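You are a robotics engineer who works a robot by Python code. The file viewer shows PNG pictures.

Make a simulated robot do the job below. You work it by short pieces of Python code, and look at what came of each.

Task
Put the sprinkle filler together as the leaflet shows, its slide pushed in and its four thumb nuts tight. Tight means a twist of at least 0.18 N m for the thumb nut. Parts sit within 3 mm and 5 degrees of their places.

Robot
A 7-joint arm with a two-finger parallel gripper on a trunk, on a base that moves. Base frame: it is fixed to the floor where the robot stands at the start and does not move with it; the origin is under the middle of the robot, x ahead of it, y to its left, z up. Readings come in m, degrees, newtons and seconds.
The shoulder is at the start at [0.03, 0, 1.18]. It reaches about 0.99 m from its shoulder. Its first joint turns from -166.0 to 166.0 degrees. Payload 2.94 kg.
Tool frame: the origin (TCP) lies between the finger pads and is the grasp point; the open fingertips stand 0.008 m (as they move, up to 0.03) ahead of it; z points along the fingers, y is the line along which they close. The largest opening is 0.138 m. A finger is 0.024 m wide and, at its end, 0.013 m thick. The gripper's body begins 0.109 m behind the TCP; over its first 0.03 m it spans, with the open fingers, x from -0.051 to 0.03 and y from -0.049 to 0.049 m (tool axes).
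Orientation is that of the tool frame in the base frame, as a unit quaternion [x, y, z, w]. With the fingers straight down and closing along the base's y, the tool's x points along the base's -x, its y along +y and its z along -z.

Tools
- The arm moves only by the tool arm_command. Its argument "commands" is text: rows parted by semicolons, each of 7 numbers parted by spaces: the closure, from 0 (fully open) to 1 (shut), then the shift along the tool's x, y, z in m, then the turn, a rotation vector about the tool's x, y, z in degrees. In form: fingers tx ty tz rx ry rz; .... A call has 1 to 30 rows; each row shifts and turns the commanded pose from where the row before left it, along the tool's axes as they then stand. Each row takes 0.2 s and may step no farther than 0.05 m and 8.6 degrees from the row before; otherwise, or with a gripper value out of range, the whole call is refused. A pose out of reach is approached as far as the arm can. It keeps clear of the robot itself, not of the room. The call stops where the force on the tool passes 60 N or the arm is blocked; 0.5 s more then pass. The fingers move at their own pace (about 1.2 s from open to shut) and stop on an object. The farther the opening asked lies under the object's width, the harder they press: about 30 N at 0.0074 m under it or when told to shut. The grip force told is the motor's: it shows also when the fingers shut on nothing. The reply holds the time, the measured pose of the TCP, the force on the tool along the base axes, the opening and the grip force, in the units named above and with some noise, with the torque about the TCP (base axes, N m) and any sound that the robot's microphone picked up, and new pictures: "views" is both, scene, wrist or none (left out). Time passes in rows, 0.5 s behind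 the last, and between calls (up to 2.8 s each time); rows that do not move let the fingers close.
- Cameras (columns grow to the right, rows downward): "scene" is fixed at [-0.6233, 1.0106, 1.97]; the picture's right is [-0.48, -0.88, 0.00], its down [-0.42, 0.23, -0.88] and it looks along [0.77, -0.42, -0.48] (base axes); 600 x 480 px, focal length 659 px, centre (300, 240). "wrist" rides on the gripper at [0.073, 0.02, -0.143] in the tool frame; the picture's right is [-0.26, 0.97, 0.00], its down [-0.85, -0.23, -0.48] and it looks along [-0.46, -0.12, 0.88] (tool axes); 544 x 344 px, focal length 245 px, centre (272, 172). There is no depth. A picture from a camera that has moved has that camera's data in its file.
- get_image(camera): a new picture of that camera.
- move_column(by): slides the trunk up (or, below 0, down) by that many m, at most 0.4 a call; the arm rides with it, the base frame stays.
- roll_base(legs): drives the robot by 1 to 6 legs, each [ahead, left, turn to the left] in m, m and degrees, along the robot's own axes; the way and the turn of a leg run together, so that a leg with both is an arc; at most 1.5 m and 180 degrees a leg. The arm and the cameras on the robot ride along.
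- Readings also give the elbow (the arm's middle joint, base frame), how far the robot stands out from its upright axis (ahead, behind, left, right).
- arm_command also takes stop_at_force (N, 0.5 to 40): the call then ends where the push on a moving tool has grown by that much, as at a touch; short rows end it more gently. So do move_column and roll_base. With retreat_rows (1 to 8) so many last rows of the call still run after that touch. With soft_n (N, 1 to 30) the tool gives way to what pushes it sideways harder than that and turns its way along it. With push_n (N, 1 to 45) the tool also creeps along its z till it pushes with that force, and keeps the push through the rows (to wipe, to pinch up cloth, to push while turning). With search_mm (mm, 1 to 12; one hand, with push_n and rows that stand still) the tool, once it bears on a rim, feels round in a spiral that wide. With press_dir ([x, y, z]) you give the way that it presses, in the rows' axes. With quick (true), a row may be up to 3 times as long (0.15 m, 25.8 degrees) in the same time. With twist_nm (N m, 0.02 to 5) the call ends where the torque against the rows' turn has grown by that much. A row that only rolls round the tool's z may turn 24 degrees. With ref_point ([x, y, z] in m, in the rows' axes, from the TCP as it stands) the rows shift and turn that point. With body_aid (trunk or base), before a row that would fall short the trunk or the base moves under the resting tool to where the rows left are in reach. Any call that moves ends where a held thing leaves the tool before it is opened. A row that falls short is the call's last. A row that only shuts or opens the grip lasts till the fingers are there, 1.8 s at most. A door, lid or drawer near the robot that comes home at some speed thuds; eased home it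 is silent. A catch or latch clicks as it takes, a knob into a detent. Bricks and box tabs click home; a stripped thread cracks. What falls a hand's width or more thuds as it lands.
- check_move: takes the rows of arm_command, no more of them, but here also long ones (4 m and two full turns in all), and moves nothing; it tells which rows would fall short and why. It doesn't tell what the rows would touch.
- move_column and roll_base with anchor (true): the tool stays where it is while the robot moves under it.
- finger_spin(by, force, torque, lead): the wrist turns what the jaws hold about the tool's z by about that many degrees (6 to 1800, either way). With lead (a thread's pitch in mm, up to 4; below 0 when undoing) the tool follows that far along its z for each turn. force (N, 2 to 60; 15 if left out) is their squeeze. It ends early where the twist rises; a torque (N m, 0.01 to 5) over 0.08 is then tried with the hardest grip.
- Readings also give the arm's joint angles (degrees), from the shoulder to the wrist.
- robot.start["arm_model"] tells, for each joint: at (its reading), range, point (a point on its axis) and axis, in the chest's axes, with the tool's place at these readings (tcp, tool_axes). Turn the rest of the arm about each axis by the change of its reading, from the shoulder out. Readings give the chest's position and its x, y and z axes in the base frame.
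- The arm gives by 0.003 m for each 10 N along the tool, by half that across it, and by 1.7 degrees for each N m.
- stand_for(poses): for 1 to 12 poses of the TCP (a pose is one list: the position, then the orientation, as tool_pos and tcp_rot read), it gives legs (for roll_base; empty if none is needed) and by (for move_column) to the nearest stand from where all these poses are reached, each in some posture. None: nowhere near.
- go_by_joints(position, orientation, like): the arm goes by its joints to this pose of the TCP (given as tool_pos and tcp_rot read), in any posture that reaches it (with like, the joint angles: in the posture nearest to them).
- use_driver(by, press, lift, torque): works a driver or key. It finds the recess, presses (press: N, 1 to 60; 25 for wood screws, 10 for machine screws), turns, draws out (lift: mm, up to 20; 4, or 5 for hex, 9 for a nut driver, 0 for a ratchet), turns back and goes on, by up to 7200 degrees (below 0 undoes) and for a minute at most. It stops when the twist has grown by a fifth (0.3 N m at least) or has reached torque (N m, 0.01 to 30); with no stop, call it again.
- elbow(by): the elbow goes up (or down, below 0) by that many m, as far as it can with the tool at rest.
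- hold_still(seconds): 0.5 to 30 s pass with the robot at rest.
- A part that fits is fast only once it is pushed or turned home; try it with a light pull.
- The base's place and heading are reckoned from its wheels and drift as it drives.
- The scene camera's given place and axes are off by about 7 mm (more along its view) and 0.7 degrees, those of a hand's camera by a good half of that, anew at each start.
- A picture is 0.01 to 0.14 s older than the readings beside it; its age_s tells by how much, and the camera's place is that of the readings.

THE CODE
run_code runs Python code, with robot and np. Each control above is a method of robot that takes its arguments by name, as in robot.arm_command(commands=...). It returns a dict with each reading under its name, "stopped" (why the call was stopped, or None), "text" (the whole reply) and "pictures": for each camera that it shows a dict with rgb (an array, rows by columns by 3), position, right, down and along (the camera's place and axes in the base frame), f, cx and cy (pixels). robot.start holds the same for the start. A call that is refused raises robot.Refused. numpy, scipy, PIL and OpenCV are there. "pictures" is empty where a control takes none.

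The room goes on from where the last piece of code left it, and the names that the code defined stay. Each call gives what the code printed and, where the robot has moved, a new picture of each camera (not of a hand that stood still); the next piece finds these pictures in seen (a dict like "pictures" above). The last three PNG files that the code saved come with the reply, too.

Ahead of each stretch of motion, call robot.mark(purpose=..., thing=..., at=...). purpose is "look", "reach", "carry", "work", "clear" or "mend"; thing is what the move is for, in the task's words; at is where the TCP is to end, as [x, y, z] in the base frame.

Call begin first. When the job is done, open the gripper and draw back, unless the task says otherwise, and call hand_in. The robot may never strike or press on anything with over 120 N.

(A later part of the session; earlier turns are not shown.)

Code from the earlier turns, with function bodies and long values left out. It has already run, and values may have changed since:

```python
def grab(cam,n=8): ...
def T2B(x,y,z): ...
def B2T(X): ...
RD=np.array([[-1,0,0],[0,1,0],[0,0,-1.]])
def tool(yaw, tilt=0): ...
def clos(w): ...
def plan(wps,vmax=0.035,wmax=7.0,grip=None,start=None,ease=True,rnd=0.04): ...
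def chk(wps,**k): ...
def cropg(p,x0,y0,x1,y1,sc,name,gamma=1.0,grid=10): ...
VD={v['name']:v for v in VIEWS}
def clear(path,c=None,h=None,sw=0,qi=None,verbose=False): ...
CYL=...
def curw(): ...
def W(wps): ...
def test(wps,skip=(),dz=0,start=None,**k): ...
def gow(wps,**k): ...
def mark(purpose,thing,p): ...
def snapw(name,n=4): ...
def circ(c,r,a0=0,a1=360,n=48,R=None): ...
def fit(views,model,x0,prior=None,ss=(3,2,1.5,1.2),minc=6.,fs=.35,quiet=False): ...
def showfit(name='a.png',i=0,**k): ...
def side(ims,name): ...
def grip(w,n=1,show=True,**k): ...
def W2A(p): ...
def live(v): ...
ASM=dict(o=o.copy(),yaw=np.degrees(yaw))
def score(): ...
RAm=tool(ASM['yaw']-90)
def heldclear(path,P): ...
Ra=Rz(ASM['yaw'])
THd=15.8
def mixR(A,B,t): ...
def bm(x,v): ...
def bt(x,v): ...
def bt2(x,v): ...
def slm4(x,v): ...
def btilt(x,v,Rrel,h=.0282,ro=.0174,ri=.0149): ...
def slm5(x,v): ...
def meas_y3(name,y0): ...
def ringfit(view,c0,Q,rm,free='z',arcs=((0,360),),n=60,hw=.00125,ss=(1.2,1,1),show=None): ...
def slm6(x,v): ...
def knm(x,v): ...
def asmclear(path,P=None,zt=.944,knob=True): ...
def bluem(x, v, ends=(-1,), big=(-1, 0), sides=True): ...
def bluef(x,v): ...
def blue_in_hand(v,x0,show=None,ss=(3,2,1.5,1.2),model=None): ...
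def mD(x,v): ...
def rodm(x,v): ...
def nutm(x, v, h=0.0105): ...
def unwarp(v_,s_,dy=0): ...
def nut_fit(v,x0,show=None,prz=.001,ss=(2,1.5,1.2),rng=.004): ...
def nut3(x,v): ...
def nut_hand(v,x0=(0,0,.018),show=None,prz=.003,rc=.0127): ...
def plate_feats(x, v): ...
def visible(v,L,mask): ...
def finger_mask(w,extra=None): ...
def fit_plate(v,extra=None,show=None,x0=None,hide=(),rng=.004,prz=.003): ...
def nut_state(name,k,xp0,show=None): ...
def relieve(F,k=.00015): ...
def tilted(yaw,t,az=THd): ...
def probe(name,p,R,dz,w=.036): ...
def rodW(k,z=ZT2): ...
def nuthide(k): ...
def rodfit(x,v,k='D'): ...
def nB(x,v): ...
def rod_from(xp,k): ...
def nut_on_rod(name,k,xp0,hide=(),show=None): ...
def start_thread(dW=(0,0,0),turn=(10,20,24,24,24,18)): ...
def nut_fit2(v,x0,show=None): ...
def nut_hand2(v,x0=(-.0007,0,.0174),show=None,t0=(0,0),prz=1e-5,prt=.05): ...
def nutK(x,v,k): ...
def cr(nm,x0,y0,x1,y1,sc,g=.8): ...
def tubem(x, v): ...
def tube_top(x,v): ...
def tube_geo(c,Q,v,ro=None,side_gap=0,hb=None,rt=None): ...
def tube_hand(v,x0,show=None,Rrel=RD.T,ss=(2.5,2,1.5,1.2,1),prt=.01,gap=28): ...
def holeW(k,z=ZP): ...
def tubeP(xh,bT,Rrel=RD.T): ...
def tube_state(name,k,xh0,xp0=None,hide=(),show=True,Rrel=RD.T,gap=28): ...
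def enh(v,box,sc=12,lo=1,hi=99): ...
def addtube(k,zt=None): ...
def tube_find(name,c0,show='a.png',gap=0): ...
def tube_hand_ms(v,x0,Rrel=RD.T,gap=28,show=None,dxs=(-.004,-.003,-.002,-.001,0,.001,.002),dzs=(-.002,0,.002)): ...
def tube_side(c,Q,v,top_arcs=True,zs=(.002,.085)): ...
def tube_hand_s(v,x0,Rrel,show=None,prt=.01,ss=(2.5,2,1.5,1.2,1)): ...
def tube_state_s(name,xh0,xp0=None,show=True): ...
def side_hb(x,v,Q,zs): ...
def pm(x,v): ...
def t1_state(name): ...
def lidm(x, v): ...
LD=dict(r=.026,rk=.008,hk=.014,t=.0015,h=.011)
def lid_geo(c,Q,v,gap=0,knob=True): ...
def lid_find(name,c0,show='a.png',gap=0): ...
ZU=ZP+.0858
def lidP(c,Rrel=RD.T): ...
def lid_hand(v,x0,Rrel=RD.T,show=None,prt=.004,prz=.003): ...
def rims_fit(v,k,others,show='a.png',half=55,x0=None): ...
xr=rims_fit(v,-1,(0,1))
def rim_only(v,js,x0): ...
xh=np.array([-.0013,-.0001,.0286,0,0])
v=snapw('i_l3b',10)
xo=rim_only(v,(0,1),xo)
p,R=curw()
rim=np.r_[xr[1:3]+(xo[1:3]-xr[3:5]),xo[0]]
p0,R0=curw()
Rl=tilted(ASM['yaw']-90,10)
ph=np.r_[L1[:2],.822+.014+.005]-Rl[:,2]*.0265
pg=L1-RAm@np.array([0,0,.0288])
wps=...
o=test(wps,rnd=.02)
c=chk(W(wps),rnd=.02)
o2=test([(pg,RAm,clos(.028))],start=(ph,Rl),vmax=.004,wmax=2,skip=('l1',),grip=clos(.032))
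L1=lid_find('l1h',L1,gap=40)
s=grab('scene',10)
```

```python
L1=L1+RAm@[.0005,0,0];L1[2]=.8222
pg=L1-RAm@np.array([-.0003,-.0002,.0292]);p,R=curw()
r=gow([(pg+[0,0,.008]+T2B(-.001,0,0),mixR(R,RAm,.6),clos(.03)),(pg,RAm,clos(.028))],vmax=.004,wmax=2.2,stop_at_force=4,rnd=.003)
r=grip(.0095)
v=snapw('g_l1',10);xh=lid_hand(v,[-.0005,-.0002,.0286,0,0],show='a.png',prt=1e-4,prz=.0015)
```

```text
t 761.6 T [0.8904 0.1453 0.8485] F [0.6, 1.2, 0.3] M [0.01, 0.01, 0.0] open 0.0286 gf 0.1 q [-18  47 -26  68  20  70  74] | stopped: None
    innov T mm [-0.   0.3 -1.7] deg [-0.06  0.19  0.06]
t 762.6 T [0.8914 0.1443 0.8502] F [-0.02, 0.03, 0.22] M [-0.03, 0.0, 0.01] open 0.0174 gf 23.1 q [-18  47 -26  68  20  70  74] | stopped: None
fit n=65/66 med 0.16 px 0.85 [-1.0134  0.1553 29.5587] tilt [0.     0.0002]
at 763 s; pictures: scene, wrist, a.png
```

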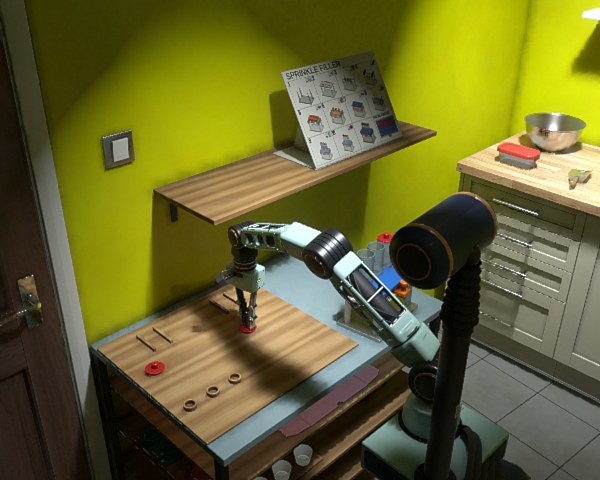

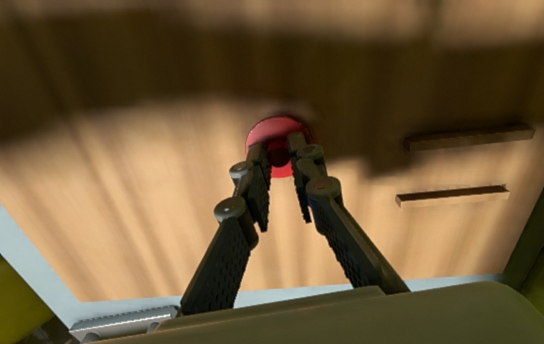

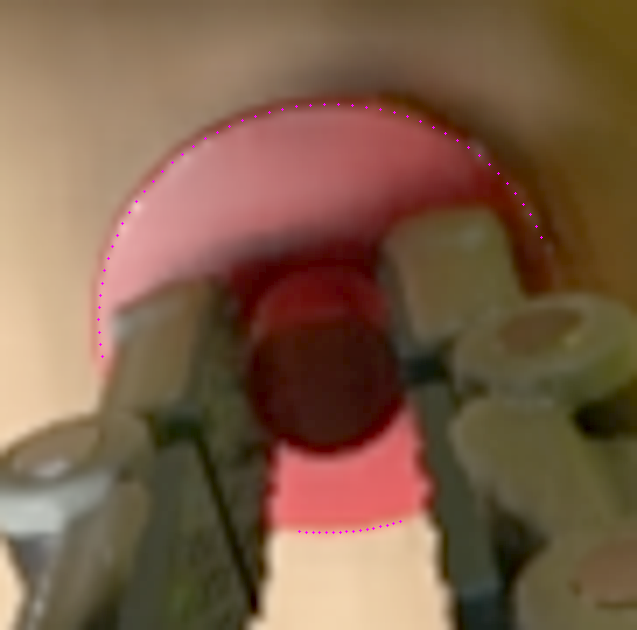

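```python
CYL.pop('l1',None);addtube(-1,ZU+.004)
pt=holeW(0,ZU+.011+.012)+Ra@[.0005,-.0008,0]-RAm@xh[:3]
p0,R0=curw();Rl=tilted(ASM['yaw']-90,5)
wps=[(p0+T2B(-.008,0,.01),Rl),(T2B(.79,.11,.90),Rl),(T2B(.735,-.02,1.10),RAm),(np.r_[pt[:2],1.103]+Ra@[0,.02,0],RAm),(pt,RAm)]
o=test(wps,rnd=.02);c=chk(W(wps),rnd=.02);path=plan(wps,start=(p0,R0),rnd=.02)[0];heldclear(path,lidP(xh[:3]))
assert o[:,0].min()>.02 and 'every row' in c['text']
mark('carry','red lid',pt-[0,0,.017])
r=gow(wps,rnd=.02,tail=1)
v=snapw('h_l1',10);l=live(v);xh2=lid_hand(v,xh,show='b.png',prt=1e-4,prz=.0007)
xr=rims_fit(v,0,(1,))
p,R=curw();d=np.r_[xr[1:3],xr[0]]-(p+R@xh2[:3]);print('rim - lid top',Ra.T@d*1e3)
```

```text
18 rows; min shelf 0.024 wall 0.208  ikerr 0.0000  q4min 66 q6 56..93
near: [((0.0149, 0), 'board'), ((0.0228, 17), 'T0')]
18 rows: every row is in reach
held near: [((0.0098, 17), 'T-1'), ((0.0113, 17), 'T0'), ((0.0137, 17), 'T1')]
t 766.8 T [ 0.703  -0.1872  1.0915] F [-1.2, 1.2, -0.1] M [-0.02, -0.03, -0.03] open 0.0174 gf 23.7 q [ 10  24 -38  67  15  94  36] | stopped: None
    innov T mm [-1.1 -0.8  0.7] deg [-0.2  -0.1   0.17]
fit n=61/66 med 0.15 px 0.85 [ 0.3559 -0.1944 27.6831] tilt [0. 0.]
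rims 0.99 z 1.0392 [array([22.5, -2. ]), array([21.8, 54.2])]
rim - lid top [  0.3339  -2.182  -24.1151]
at 767 s; pictures: scene, wrist, b.png, a.png
```

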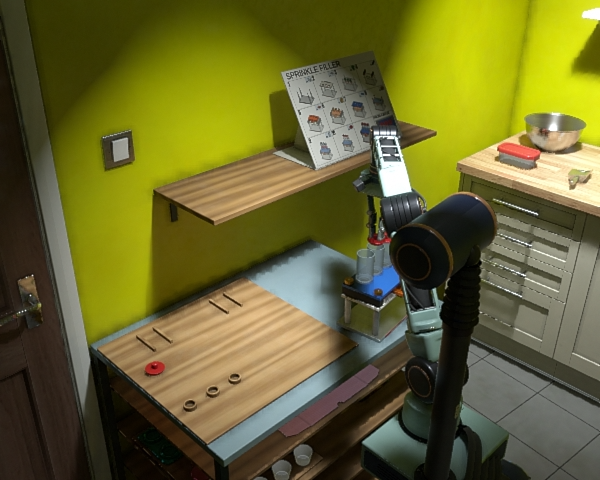

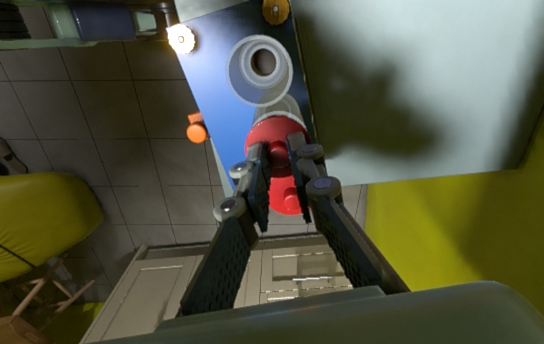

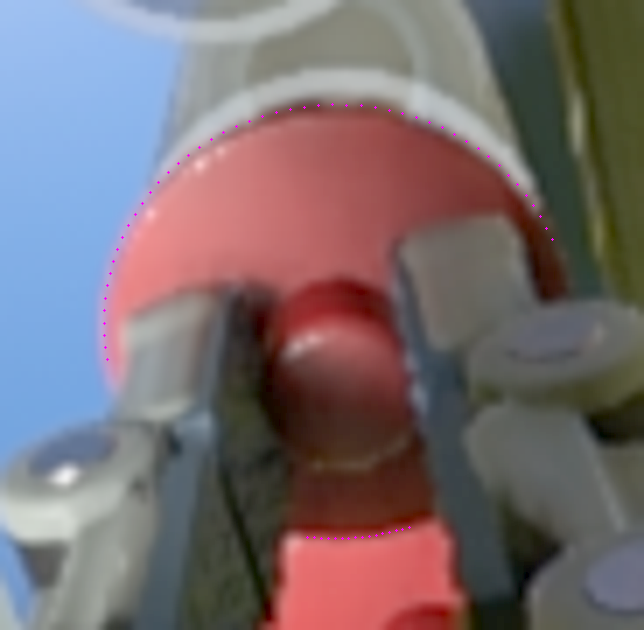

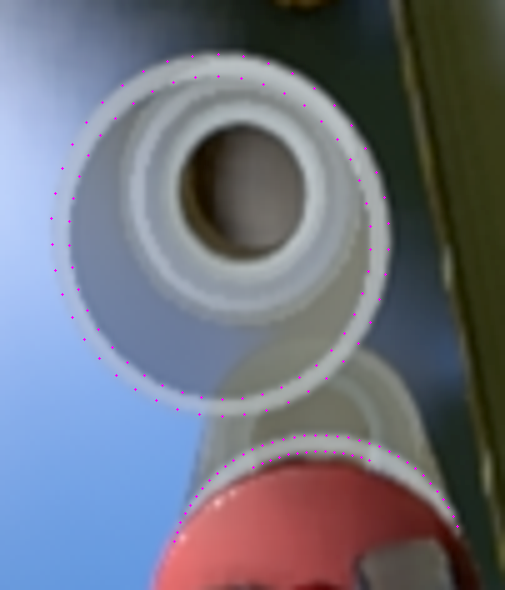

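```python
xh=np.array([0,-.00025,.0286,0,0]);d=np.r_[xr[1:3],xr[0]]-(p+R@xh[:3]);print(Ra.T@d*1e3)
def lid_gap(name,xo,js):
    v=snapw(name,8);xo=rim_only(v,js,xo);p,R=curw();rim=np.r_[xr[1:3]+(xo[1:3]-xr[3:5]),xo[0]];d=rim-p-R@xh[:3];print('rim - lid top',Ra.T@d*1e3);return xo,d
r=gow([(p+np.r_[d[:2],-.010],R)],vmax=.005,tail=1)
xo,d=lid_gap('h_l1b',np.r_[xr[0],xr[3:]],(1,))
p,R=curw();pa=p+np.r_[d[:2]*.7,-.001]
r=gow([(pa,R),(np.r_[pa[:2],p[2]+d[2]+.0005],R)],vmax=.0018,stop_at_force=3.5,rnd=.0003)
xo,d=lid_gap('i_l1',xo,(1,))
side([cr('h_l1',238,105,322,190,8,.7),cr('i_l1',238,105,322,190,8,.7)],'a.png')
```

```text
[  0.3892  -1.8252 -23.1985]
t 768.0 T [ 0.7054 -0.1876  1.0791] F [0.3, 0.2, 0.0] M [-0.02, 0.02, -0.04] open 0.0174 gf 23.0 q [ 10  25 -38  68  15  92  36] | stopped: None
    innov T mm [ 1.7  1.  -1.3] deg [-0.02  0.06  0.22]
1.00 rim - lid top [ -1.091   -0.0842 -12.4742]
t 770.4 T [ 0.7029 -0.1883  1.0712] F [-0.2, 0.1, 0.5] M [0.01, -0.03, 0.02] open 0.0174 gf 23.4 q [  9  24 -38  70  15  90  36] | stopped: stopped in row 9: the force on the tool changed by as much as was asked; the commanded pose now lies on the row's line, as far along as the tool got
    innov T mm [-0.1 -0.1  0. ] deg [-0.11  0.05  0.17]
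1.00 rim - lid top [ 0.7408 -0.5195 -3.8672]
at 770 s; pictures: scene, wrist, a.png
```

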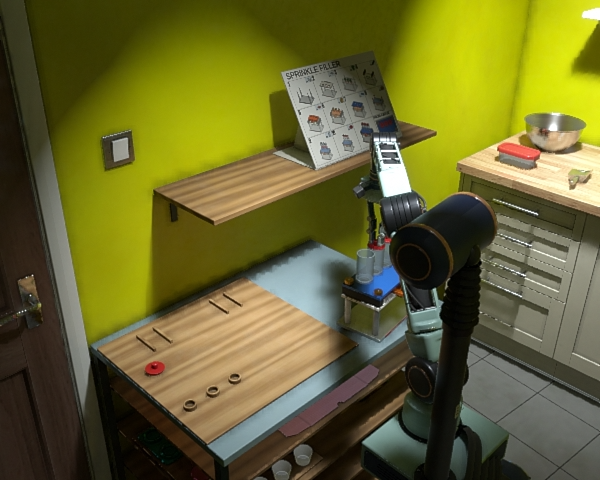

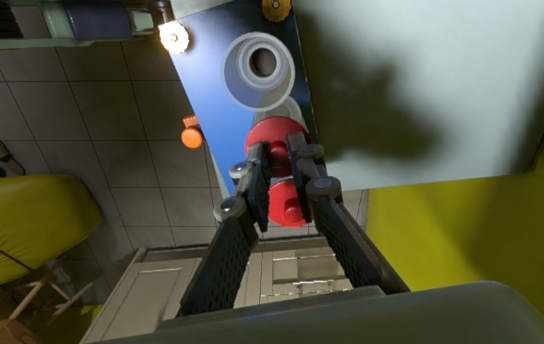

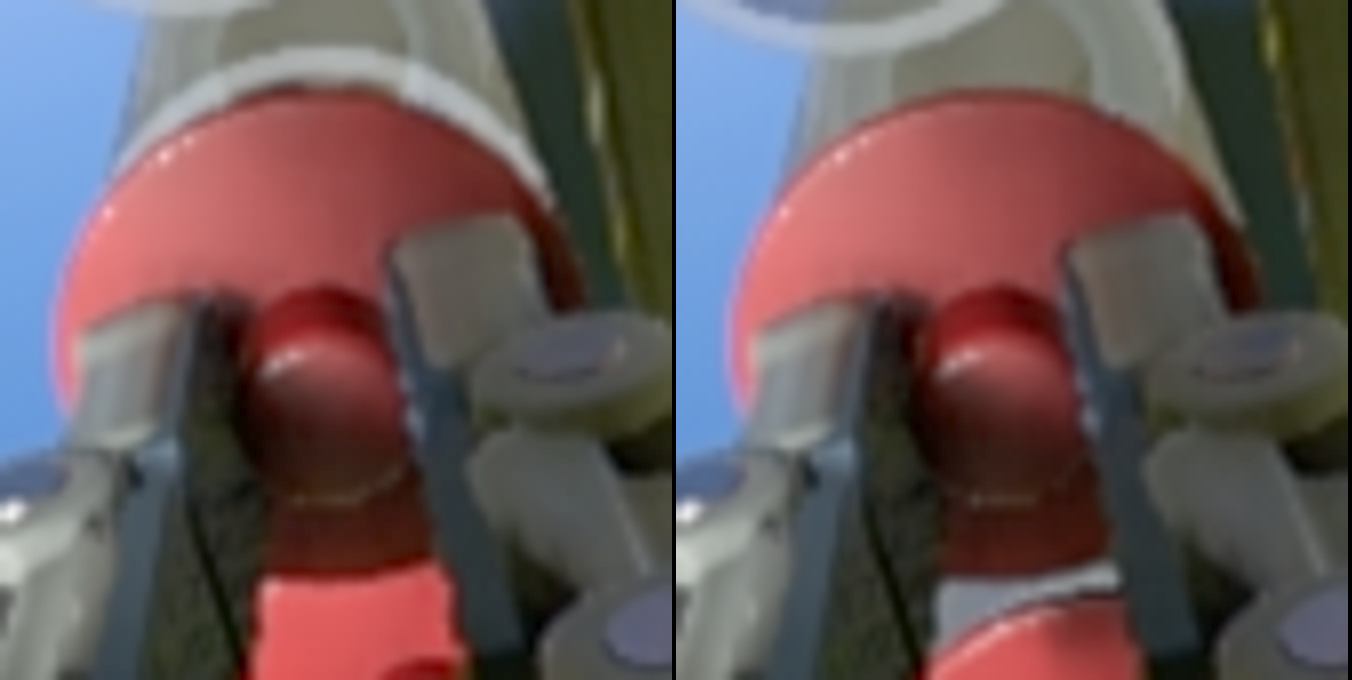

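```python
p0,R0=curw();mark('clear','red lid',p0+[0,0,.03])
r=grip(.03)
addtube(0,ZU+.004)
L2=T2B(.923,.436,.8222)
R8=tool(THd+22,10)
ph=L2+[0,0,.014+.006]-R8[:,2]*.0265
pg=L2+[0,0,.0042]-R8@np.array([.002,0,.0263])
wps=[(p0+[0,0,.028],RAm,clos(.03)),(T2B(.725,-.02,1.10),mixR(RAm,R8,.35),clos(.032)),(T2B(.80,.34,.97),R8,clos(.032)),(np.r_[ph[:2],.90]+T2B(-.02,-.01,0),R8,clos(.032)),(ph,R8,clos(.032))]
o=test(wps,rnd=.025);c=chk(W(wps),rnd=.025);print(np.round(o[:,0],3),np.round(o[:,3]))
assert o[:,0].min()>.025 and 'every row' in c['text']
mark('reach','red lid',pg)
r=gow(wps,rnd=.025)
L2=lid_find('l2h',L2,gap=40)
s=grab('scene',10);cropg(s,330,215,425,335,8,'c.png')
```

```text
t 771.0 T [ 0.7029 -0.1883  1.0712] F [0.06, 0.08, -0.05] M [0.02, 0.02, 0.02] open 0.03 gf 0.1 q [  9  24 -38  70  15  90  36] | stopped: None
25 rows; min shelf 0.053 wall 0.180  ikerr 0.0000  q4min 40 q6 64..93
near: [((0.0007, 24), 'l2'), ((0.0126, 0), 'T0'), ((0.0218, 0), 'T-1')]
25 rows: every row is in reach
[0.118 0.115 0.106 0.099 0.093 0.088 0.083 0.078 0.074 0.071 0.069 0.069 0.068 0.069 0.071 0.061 0.053 0.055 0.072 0.081 0.082 0.091 0.106 0.118
 0.123] [67. 66. 70. 73. 76. 78. 80. 83. 85. 87. 88. 89. 89. 89. 89. 87. 86. 83. 80. 74. 67. 59. 49. 43. 40.]
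t 776.3 T [0.922  0.4392 0.8688] F [0.0, -0.3, 0.3] M [-0.02, 0.02, 0.02] open 0.0308 gf 0.2 q [-30  59  -5  38   4  73   4] | stopped: None
    innov T mm [2.5 2.3 1.4] deg [0.17 0.23 0.09]
0.74 [0.9175 0.4363 0.8246] in tool [ 8.6211  2.085  43.1058]
at 776 s; pictures: scene, wrist, a.png, c.png
```

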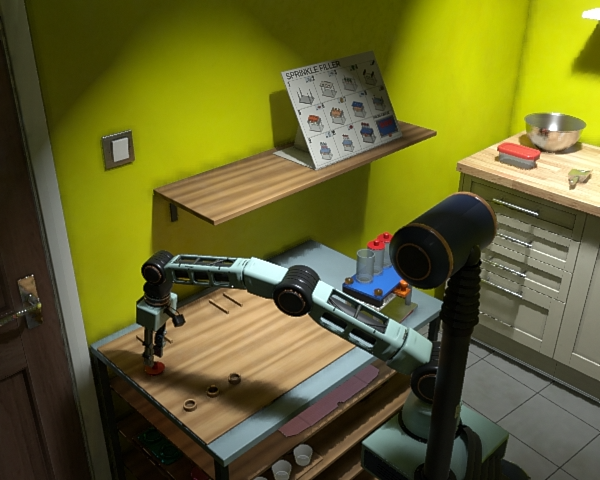

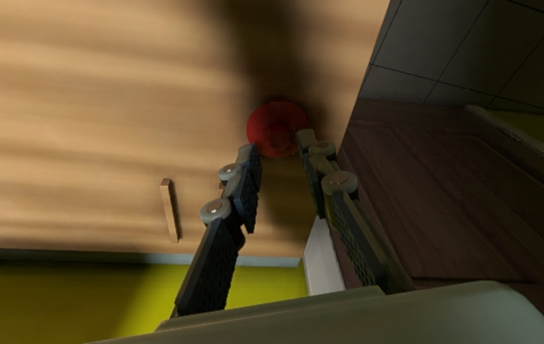

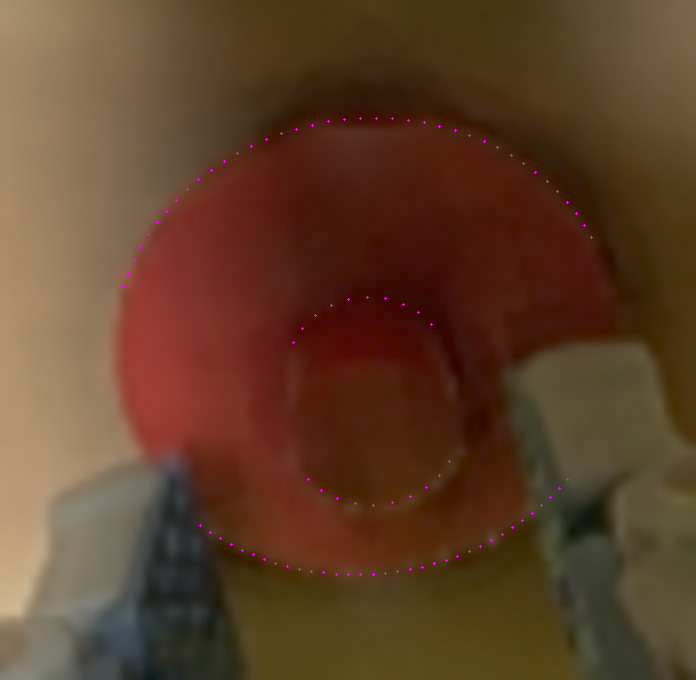

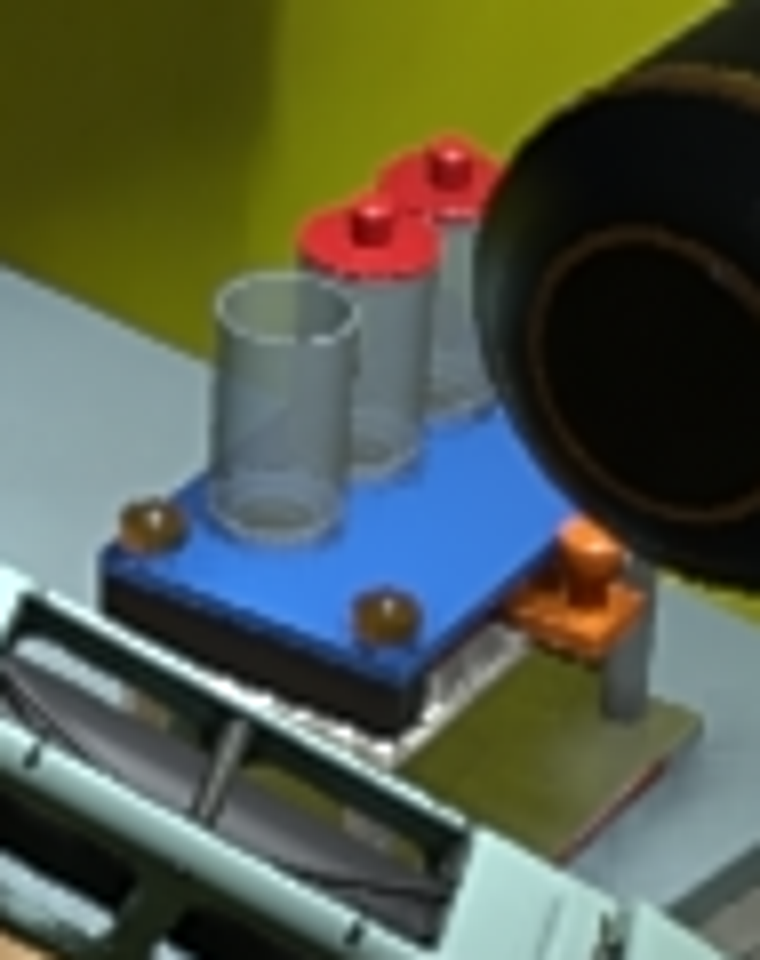

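```python
import inspect
print(curw())
print(L2, R8)
```

```text
(array([0.7661, 0.6686, 0.8686]), array([[-0.7781, -0.6132,  0.1363],
       [-0.6037,  0.7899,  0.1071],
       [-0.1734,  0.0011, -0.9849]]))
[0.764  0.6696 0.8246] [[-0.7782 -0.6129  0.1372]
 [-0.6036  0.7902  0.1064]
 [-0.1736  0.     -0.9848]]
at 776 s; pictures: none, as the robot has not moved
```

```python
v=snapw('l2b',6)
side([cr('l2b',0,0,544,344,2)],'a.png')
p,R=curw()
print(R.T@(L2-p))
print(CYL.keys())
```

```text
[0.0086 0.0021 0.0431]
dict_keys(['l2', 'A', 'B', 'C', 'D', 'T-1', 'T0', 'T1'])
at 776 s; pictures: a.png
```

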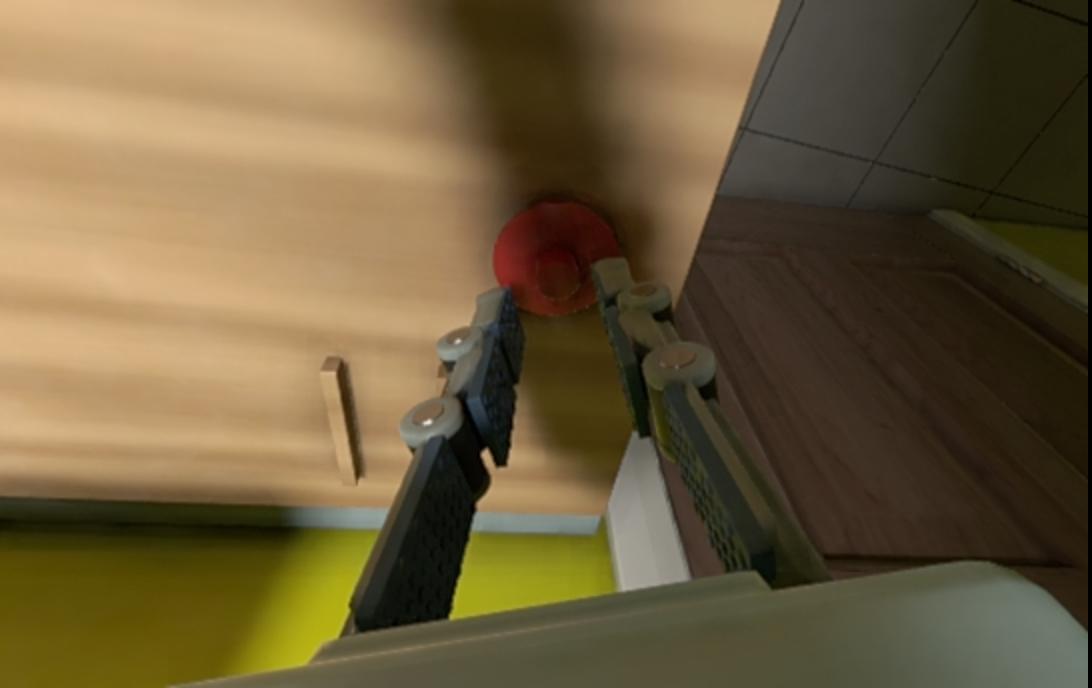

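```python
pg=L2+[0,0,.0042]-R8@[.002,0,.0263]
print(B2T(pg), B2T(curw()[0]))
```

```text
[0.9151 0.4353 0.8551] [0.9192 0.4347 0.8686]
at 776 s; pictures: none, as the robot has not moved
```

```python
mark('reach','lid',pg)
r=gow([(pg,R8,clos(.028))],vmax=.005,tail=1,stop_at_force=4)
print(r['stopped'])
if not r['stopped']:
    r=grip(.0095)
    v=snapw('l2g',8)
    p,R=curw();x0=np.r_[R.T@(L2-[0,0,.0015]-p),0,0];print(x0*1e3)
    xl=lid_hand(v,x0,Rrel=R8.T,prt=1e-4,prz=.0015,show='a.png')
    side([cr('l2g',200,80,380,240,5,.65)],'b.png')
```

```text
t 777.7 T [0.9151 0.4392 0.8568] F [-0.7, -0.4, 0.8] M [0.02, 0.01, 0.01] open 0.0279 gf 0.1 q [-30  58  -5  43   4  69   4] | stopped: None
    innov T mm [0.9 0.6 1.9] deg [0.28 0.09 0.12]
None
t 778.4 T [0.9154 0.4384 0.857 ] F [0.03, -0.01, 0.09] M [-0.01, -0.01, 0.0] open 0.0176 gf 19.6 q [-30  57  -5  44   4  69   4] | stopped: None
[ 3.0367 -0.0154 31.969   0.      0.    ]
fit n=57/66 med 0.13 px 0.79 [ 1.4305  0.2462 30.9945] tilt [ 0.0001 -0.0001]
at 778 s; pictures: scene, wrist, a.png, b.png
```

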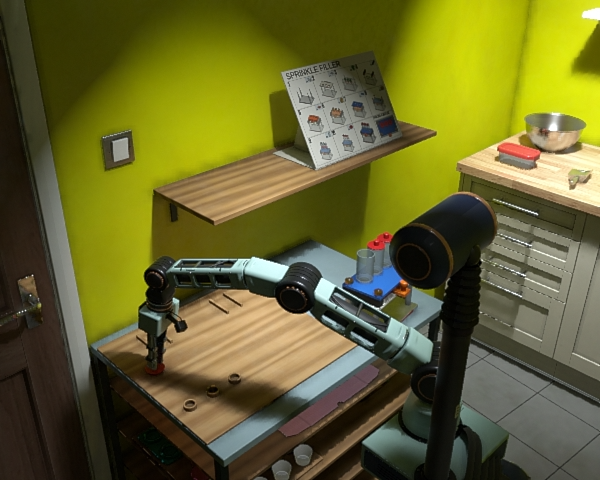

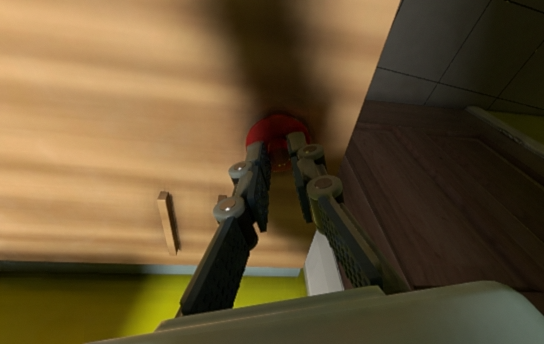

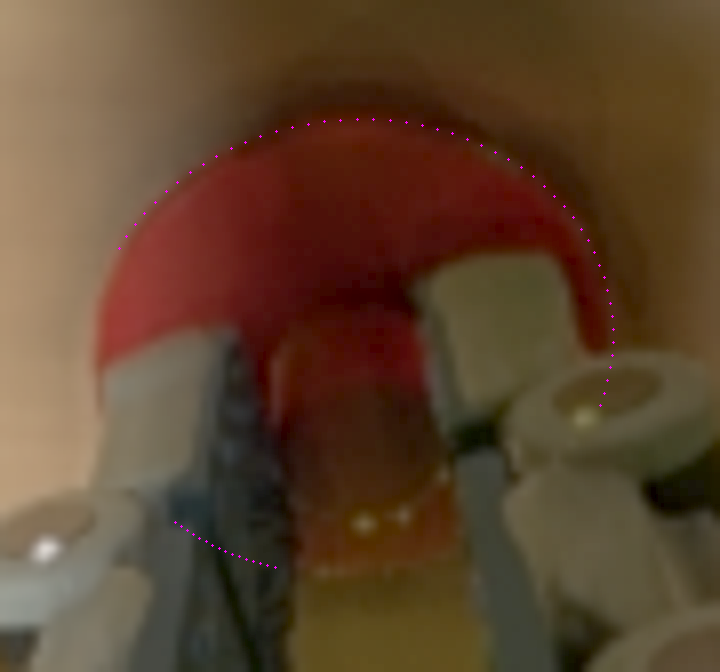

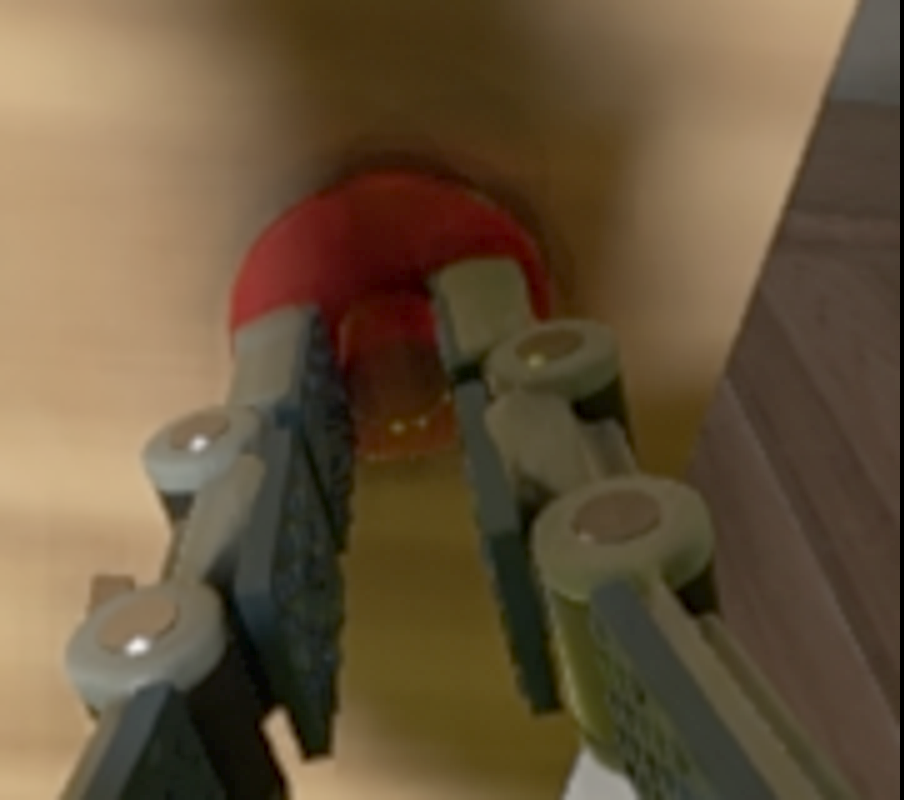

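```python
Rr=tool(0,10).T
print(np.round(tool(0,0)-RD,3))
xl=lid_hand(v,np.r_[.002,0,.031,0,0],Rrel=Rr,prt=1e-4,prz=.0015,show='a.png')
lt=xl[:3].copy()
print(CYL); print(ASM)
for k in(-1,0,1): print(k,B2T(holeW(k,ZU)))
print([ (n, np.round(np.degrees(np.arctan2(-VD[n]['right'][0],VD[n]['right'][1])),1)) for n in list(VD)[-14:]])
```

```text
[[0. 0. 0.]
 [0. 0. 0.]
 [0. 0. 0.]]
fit n=64/66 med 0.14 px 0.92 [ 1.3746  0.4306 30.994 ] tilt [ 0.     -0.0002]
{'l2': (0.925, 0.438, 0.026, 0.8364999999999999), 'A': (np.float64(0.7075385342178582), np.float64(-0.08797706263418306), 0.013, 0.9645), 'B': (np.float64(0.612549183613392), np.float64(-0.10187034416670032), 0.013, 0.9645), 'C': (np.float64(0.7356145406481533), np.float64(-0.2799347086473753), 0.013, 0.9645), 'D': (np.float64(0.6406251900436871), np.float64(-0.29382799017989253), 0.013, 0.9645), 'T-1': (np.float64(0.7041357335794659), np.float64(-0.24229410948194827), 0.026, 1.0423), 'T0': (np.float64(0.6961760410347946), np.float64(-0.18787312736480613), 0.026, 1.0423), 'T1': (np.float64(0.6882163484901233), np.float64(-0.13345214524766397), 0.0255, 1.039)}
{'o': array([ 0.7006, -0.0002,  0.9635]), 'yaw': np.float64(24.121162782977866)}
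-1 [ 0.7041 -0.2423  1.0383]
0 [ 0.6962 -0.1879  1.0383]
1 [ 0.6882 -0.1335  1.0383]
[('d_t1', np.float64(-77.5)), ('l3h', np.float64(-80.4)), ('g_l3', np.float64(-80.4)), ('h_l3', np.float64(-80.4)), ('i_l3', np.float64(-80.4)), ('i_l3b', np.float64(-80.4)), ('l1h', np.float64(-80.5)), ('g_l1', np.float64(-80.4)), ('h_l1', np.float64(-80.4)), ('h_l1b', np.float64(-80.4)), ('i_l1', np.float64(-80.3)), ('l2h', np.float64(23.5)), ('l2b', np.float64(23.5)), ('l2g', np.float64(23.5))]
at 778 s; pictures: a.png
```

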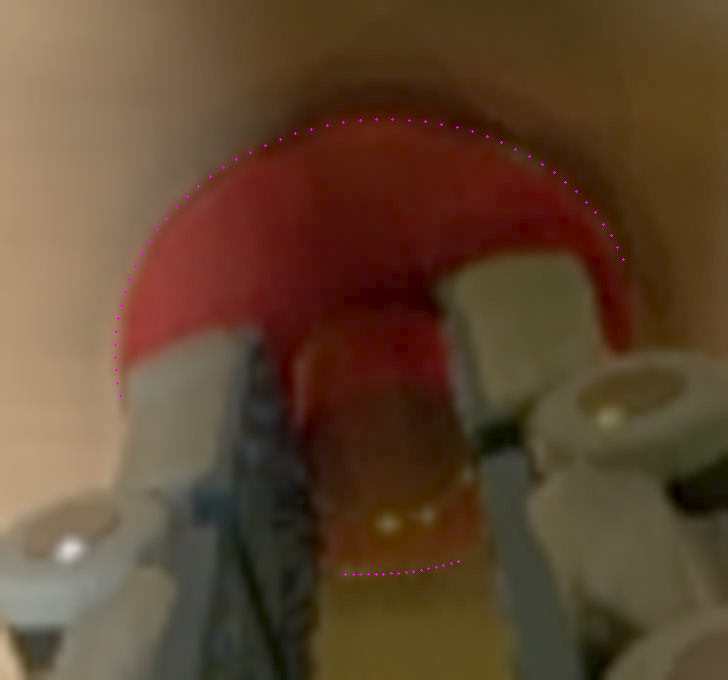

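```python
CYL.pop('l2',None)
for kk in ('T-1','T0'):
    x_,y_,r_,z_=CYL[kk];CYL[kk]=(x_,y_,r_,1.0423)
p,R=curw()
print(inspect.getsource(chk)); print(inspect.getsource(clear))
def mkw(yaw):
    R9=tool(yaw,10);ph=holeW(1,ZU+.022)-R9@lt
    Rm=tool((yaw+THd+22)/2,10)
    return [(p+[0,0,.05],R8),(T2B([.76,.20,1.075]),Rm),(T2B([.695,-.03,1.11]),R9),(ph+[0,0,.012],R9),(ph,R9)],R9,ph
for yaw in (24,0,-20,-45,-66):
    wps,R9,ph=mkw(yaw);print('yaw',yaw,B2T(ph))
    o=test(wps);path,_=plan(wps,start=(p,R));heldclear(path,lidP(lt,Rr));asmclear(path)
    chk(W(wps+[(ph-[0,0,.02],R9)]))
```

```text
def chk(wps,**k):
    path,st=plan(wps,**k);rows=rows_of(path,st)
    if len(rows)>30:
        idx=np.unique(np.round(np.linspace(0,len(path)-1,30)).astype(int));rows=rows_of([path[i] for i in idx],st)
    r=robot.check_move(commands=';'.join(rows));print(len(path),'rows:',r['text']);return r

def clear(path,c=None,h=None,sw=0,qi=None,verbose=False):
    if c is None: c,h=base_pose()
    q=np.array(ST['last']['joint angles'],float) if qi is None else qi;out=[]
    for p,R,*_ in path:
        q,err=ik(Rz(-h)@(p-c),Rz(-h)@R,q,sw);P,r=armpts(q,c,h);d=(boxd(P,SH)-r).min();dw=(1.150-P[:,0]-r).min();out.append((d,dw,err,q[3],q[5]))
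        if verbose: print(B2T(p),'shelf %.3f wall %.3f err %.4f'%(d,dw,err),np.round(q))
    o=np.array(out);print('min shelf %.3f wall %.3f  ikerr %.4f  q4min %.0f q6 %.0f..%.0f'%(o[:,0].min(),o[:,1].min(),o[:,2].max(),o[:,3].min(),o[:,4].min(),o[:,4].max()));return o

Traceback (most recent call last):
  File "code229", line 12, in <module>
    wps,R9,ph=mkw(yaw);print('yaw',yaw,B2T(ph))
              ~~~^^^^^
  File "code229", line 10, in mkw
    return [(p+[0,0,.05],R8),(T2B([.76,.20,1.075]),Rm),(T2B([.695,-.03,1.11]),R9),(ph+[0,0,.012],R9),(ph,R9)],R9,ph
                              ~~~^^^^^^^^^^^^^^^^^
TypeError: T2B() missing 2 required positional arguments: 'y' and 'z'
at 778 s; pictures: none, as the robot has not moved
```

```python
def mkw(yaw):
    R9=tool(yaw,10);ph=holeW(1,ZU+.022)-R9@lt
    Rm=tool((yaw+THd+22)/2,10)
    return [(p+[0,0,.05],R8),(T2B(.76,.20,1.04),Rm),(T2B(.695,-.03,1.105),R9),(ph+[0,0,.012],R9),(ph,R9)],R9,ph
for yaw in (24,0,-20,-45,-66):
    wps,R9,ph=mkw(yaw);print('yaw',yaw,B2T(ph))
    o=test(wps);path,_=plan(wps,start=(p,R));heldclear(path,lidP(lt,Rr));asmclear(path)
    chk(W(wps+[(ph-[0,0,.02],R9)]))
```

```text
yaw 24 [ 0.6843 -0.1345  1.0911]
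23 rows; min shelf 0.023 wall 0.183  ikerr 0.0000  q4min 39 q6 66..82
near: [((0.0213, 22), 'T1'), ((0.0219, 22), 'T0')]
held near: [((0.0096, 22), 'T0'), ((0.0103, 22), 'T1')]
{'asm': (0.1163, 22), 'knob': (0.14, 22)}
24 rows: every row is in reach
yaw 0 [ 0.6842 -0.1328  1.0911]
23 rows; min shelf 0.029 wall 0.183  ikerr 0.0000  q4min 39 q6 67..79
near: [((0.0213, 22), 'T1'), ((0.0234, 22), 'T0')]
held near: [((0.0096, 22), 'T0'), ((0.0103, 22), 'T1')]
{'asm': (0.1163, 22), 'knob': (0.1379, 22)}
24 rows: every row is in reach
yaw -20 [ 0.6847 -0.1314  1.0911]
23 rows; min shelf 0.033 wall 0.183  ikerr 0.0000  q4min 39 q6 67..79
near: [((0.0213, 22), 'T1'), ((0.0233, 22), 'T0')]
held near: [((0.0096, 22), 'T0'), ((0.0103, 22), 'T1')]
{'asm': (0.1163, 22), 'knob': (0.1381, 22)}
24 rows: every row is in reach
yaw -45 [ 0.6859 -0.1301  1.0911]
23 rows; min shelf 0.035 wall 0.183  ikerr 0.0000  q4min 39 q6 68..81
near: [((0.0213, 22), 'T1')]
held near: [((0.0096, 22), 'T0'), ((0.0103, 22), 'T1')]
{'asm': (0.1163, 22), 'knob': (0.141, 22)}
24 rows: every row is in reach
yaw -66 [ 0.6872 -0.1295  1.0911]
23 rows; min shelf 0.036 wall 0.183  ikerr 0.0000  q4min 39 q6 68..85
near: [((0.0213, 22), 'T1')]
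held near: [((0.0096, 22), 'T0'), ((0.0103, 22), 'T1')]
{'asm': (0.1163, 22), 'knob': (0.1405, 22)}
24 rows: every row is in reach
at 778 s; pictures: scene, wrist
```

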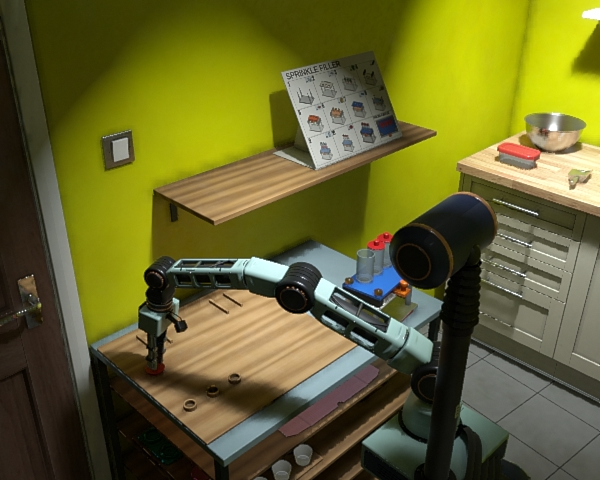

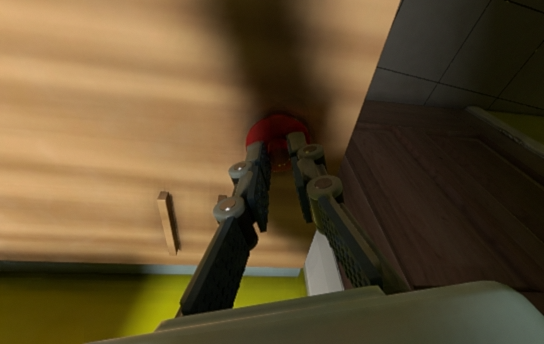

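```python
def mkw(yaw):
    R9=tool(yaw,10);ph=holeW(1,ZU+.022)-R9@lt
    Rm=tool((yaw+THd+22)/2,10)
    return [(p+[0,0,.045],R8),(T2B(.73,.25,1.00),Rm),(T2B(.68,-.01,1.108),R9),(ph+[0,0,.014],R9),(ph,R9)],R9,ph
for yaw in (24,10,0):
    wps,R9,ph=mkw(yaw);print('yaw',yaw,B2T(ph))
    o=test(wps);print(np.round(o[:,0],3));path,_=plan(wps,start=(p,R));heldclear(path,lidP(lt,Rr));asmclear(path)
```

```text
yaw 24 [ 0.6843 -0.1345  1.0911]
24 rows; min shelf 0.063 wall 0.183  ikerr 0.0000  q4min 40 q6 62..82
near: [((0.0213, 23), 'T1'), ((0.0219, 23), 'T0')]
[0.125 0.117 0.1   0.083 0.073 0.073 0.063 0.063 0.079 0.098 0.111 0.116 0.121 0.125 0.129 0.135 0.141 0.148 0.153 0.154 0.153 0.152 0.151 0.15 ]
held near: [((0.0096, 23), 'T0'), ((0.0103, 23), 'T1')]
{'asm': (0.1163, 23), 'knob': (0.14, 23)}
yaw 10 [ 0.6842 -0.1335  1.0911]
24 rows; min shelf 0.064 wall 0.183  ikerr 0.0000  q4min 40 q6 62..80
near: [((0.0213, 23), 'T1'), ((0.0231, 23), 'T0')]
[0.125 0.117 0.1   0.084 0.075 0.075 0.064 0.066 0.083 0.103 0.117 0.123 0.128 0.132 0.138 0.143 0.147 0.152 0.155 0.157 0.155 0.154 0.153 0.152]
held near: [((0.0098, 23), 'T0'), ((0.0103, 23), 'T1')]
{'asm': (0.1163, 23), 'knob': (0.1384, 23)}
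yaw 0 [ 0.6842 -0.1328  1.0911]
24 rows; min shelf 0.064 wall 0.183  ikerr 0.0000  q4min 40 q6 62..79
near: [((0.0213, 23), 'T1'), ((0.0234, 23), 'T0')]
[0.125 0.117 0.101 0.085 0.076 0.076 0.064 0.068 0.086 0.107 0.121 0.128 0.13  0.131 0.133 0.136 0.14  0.144 0.147 0.149 0.148 0.146 0.145 0.145]
held near: [((0.0096, 23), 'T0'), ((0.0103, 23), 'T1')]
{'asm': (0.1163, 23), 'knob': (0.1379, 23)}
at 778 s; pictures: none, as the robot has not moved
```

```python
wps,R9,ph=mkw(10)
mark('carry','lid',ph-[0,0,.018])
r=gow(wps,tail=1)
v=snapw('h_l2',8)
xl=lid_hand(v,np.r_[lt,0,0],Rrel=Rr,prt=1e-4,prz=.0015,show='a.png')
side([cr('h_l2',130,20,450,300,3,.7)],'b.png')
```

```text
t 783.6 T [ 0.6898 -0.1329  1.0916] F [0.1, -0.6, 0.5] M [-0.01, 0.01, 0.01] open 0.0176 gf 19.6 q [  2   8 -34  86  10  79 -32] | stopped: None
    innov T mm [-0.1 -1.4  0.2] deg [-0.17  0.2   0.1 ]
fit n=65/66 med 0.11 px 0.98 [ 0.3079 -0.1436 34.6565] tilt [-0.     -0.0002]
at 784 s; pictures: scene, wrist, a.png, b.png
```

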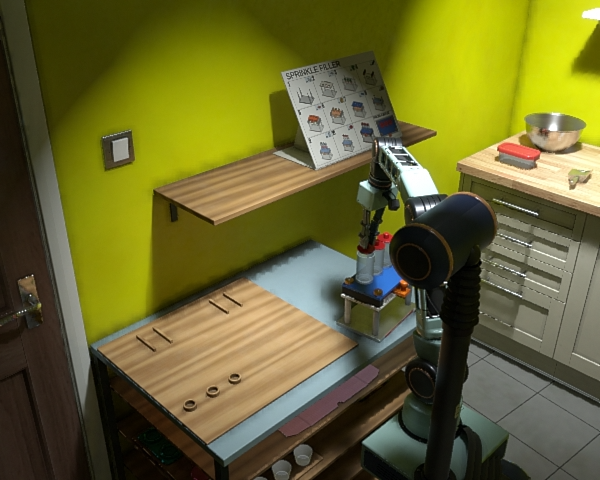

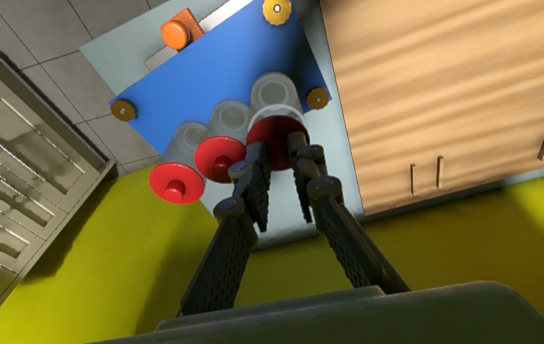

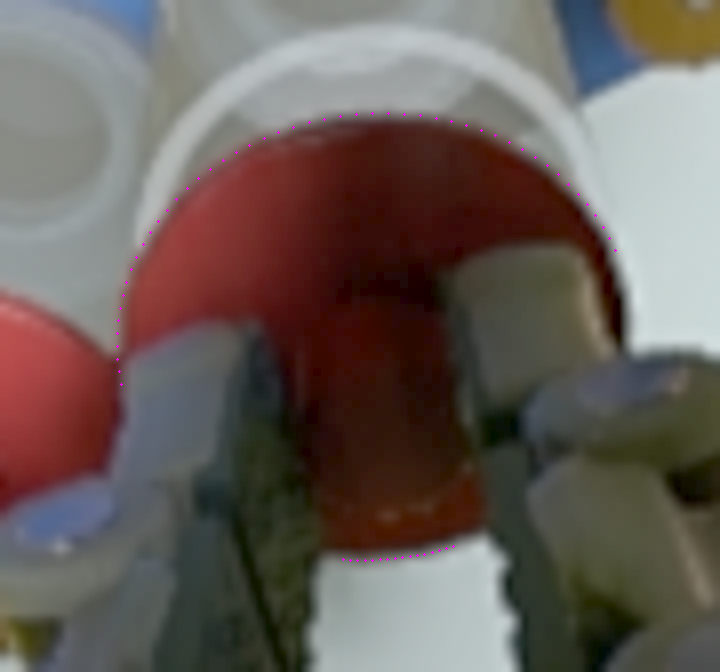

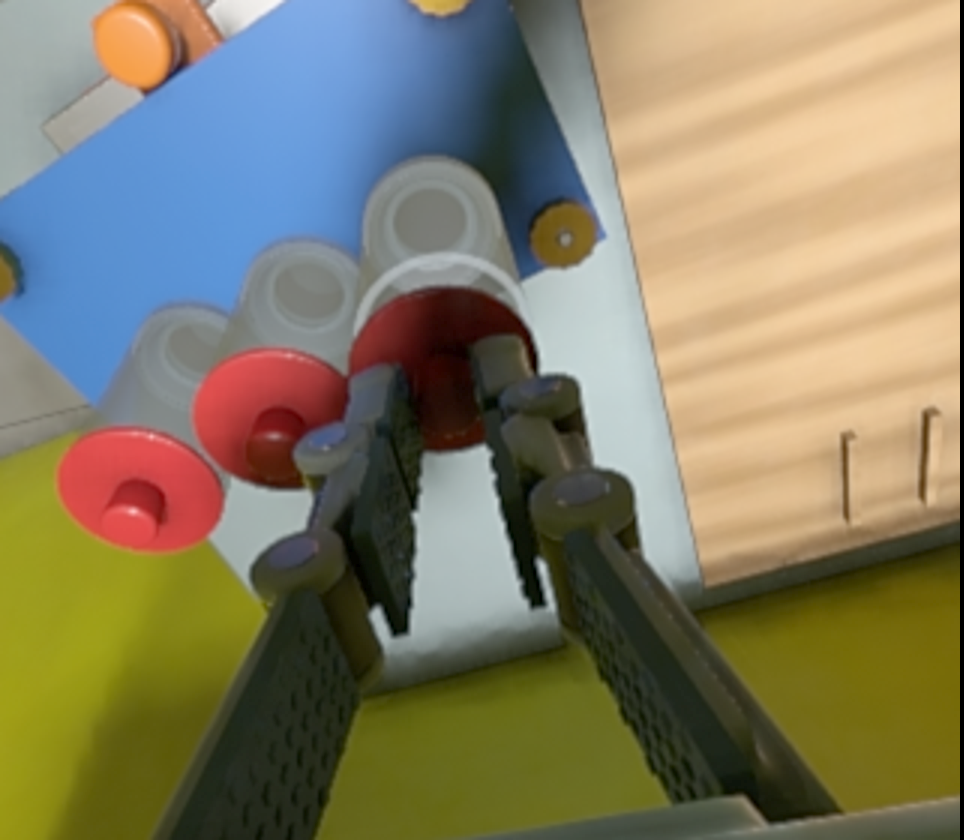

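```python
x=rims_fit(v,1,(),show='a.png',half=50)
l=live(v)
# the other two lids as a height reference
for k in(-1,0):
    c0=holeW(k,ZU+.004)
    def m(x,vv):
        c=np.array(x[:3]);d=vv['position']-c;f=np.degrees(np.arctan2(d[1],d[0]))
        if k==-1: return lid_geo(c,np.eye(3),vv,0,False)
        return [circ(c-[0,0,LD['t']],LD['r'],f-90,f+30,n=30),circ(c-[0,0,.0005],LD['r'],f+200,f+270,n=16)]
    z=fit([l],m,c0,prior=[.004,.004,.004],ss=(2,1.5,1.2,1),minc=3);print(k,'%.2f'%score(),W2A(z)[:2]*1e3,z[2]-ZU);showfit('b%d.png'%(k+1),pad=12)
p,R=curw();print('lid now',W2A(p+R@lt)[:2]*1e3,(p+R@lt)[2]-ZU, 'alt',W2A(p+R@xl[:3])[:2]*1e3,(p+R@xl[:3])[2]-ZU)
```

```text
rims 0.98 z 1.0358 [array([23.8, 54.7])]
fit n=74/74 med 0.21 px -1 0.85 [ 22.2451 -55.0557] 0.004064818709246021
fit n=32/46 med 0.20 px 0 0.52 [23.7962 -0.0329] 0.002977912835817609
lid now [22.2121 54.5217] 0.022039892644600823 alt [23.7043 53.553 ] 0.018617013038020325
at 784 s; pictures: a.png, b0.png, b1.png
```

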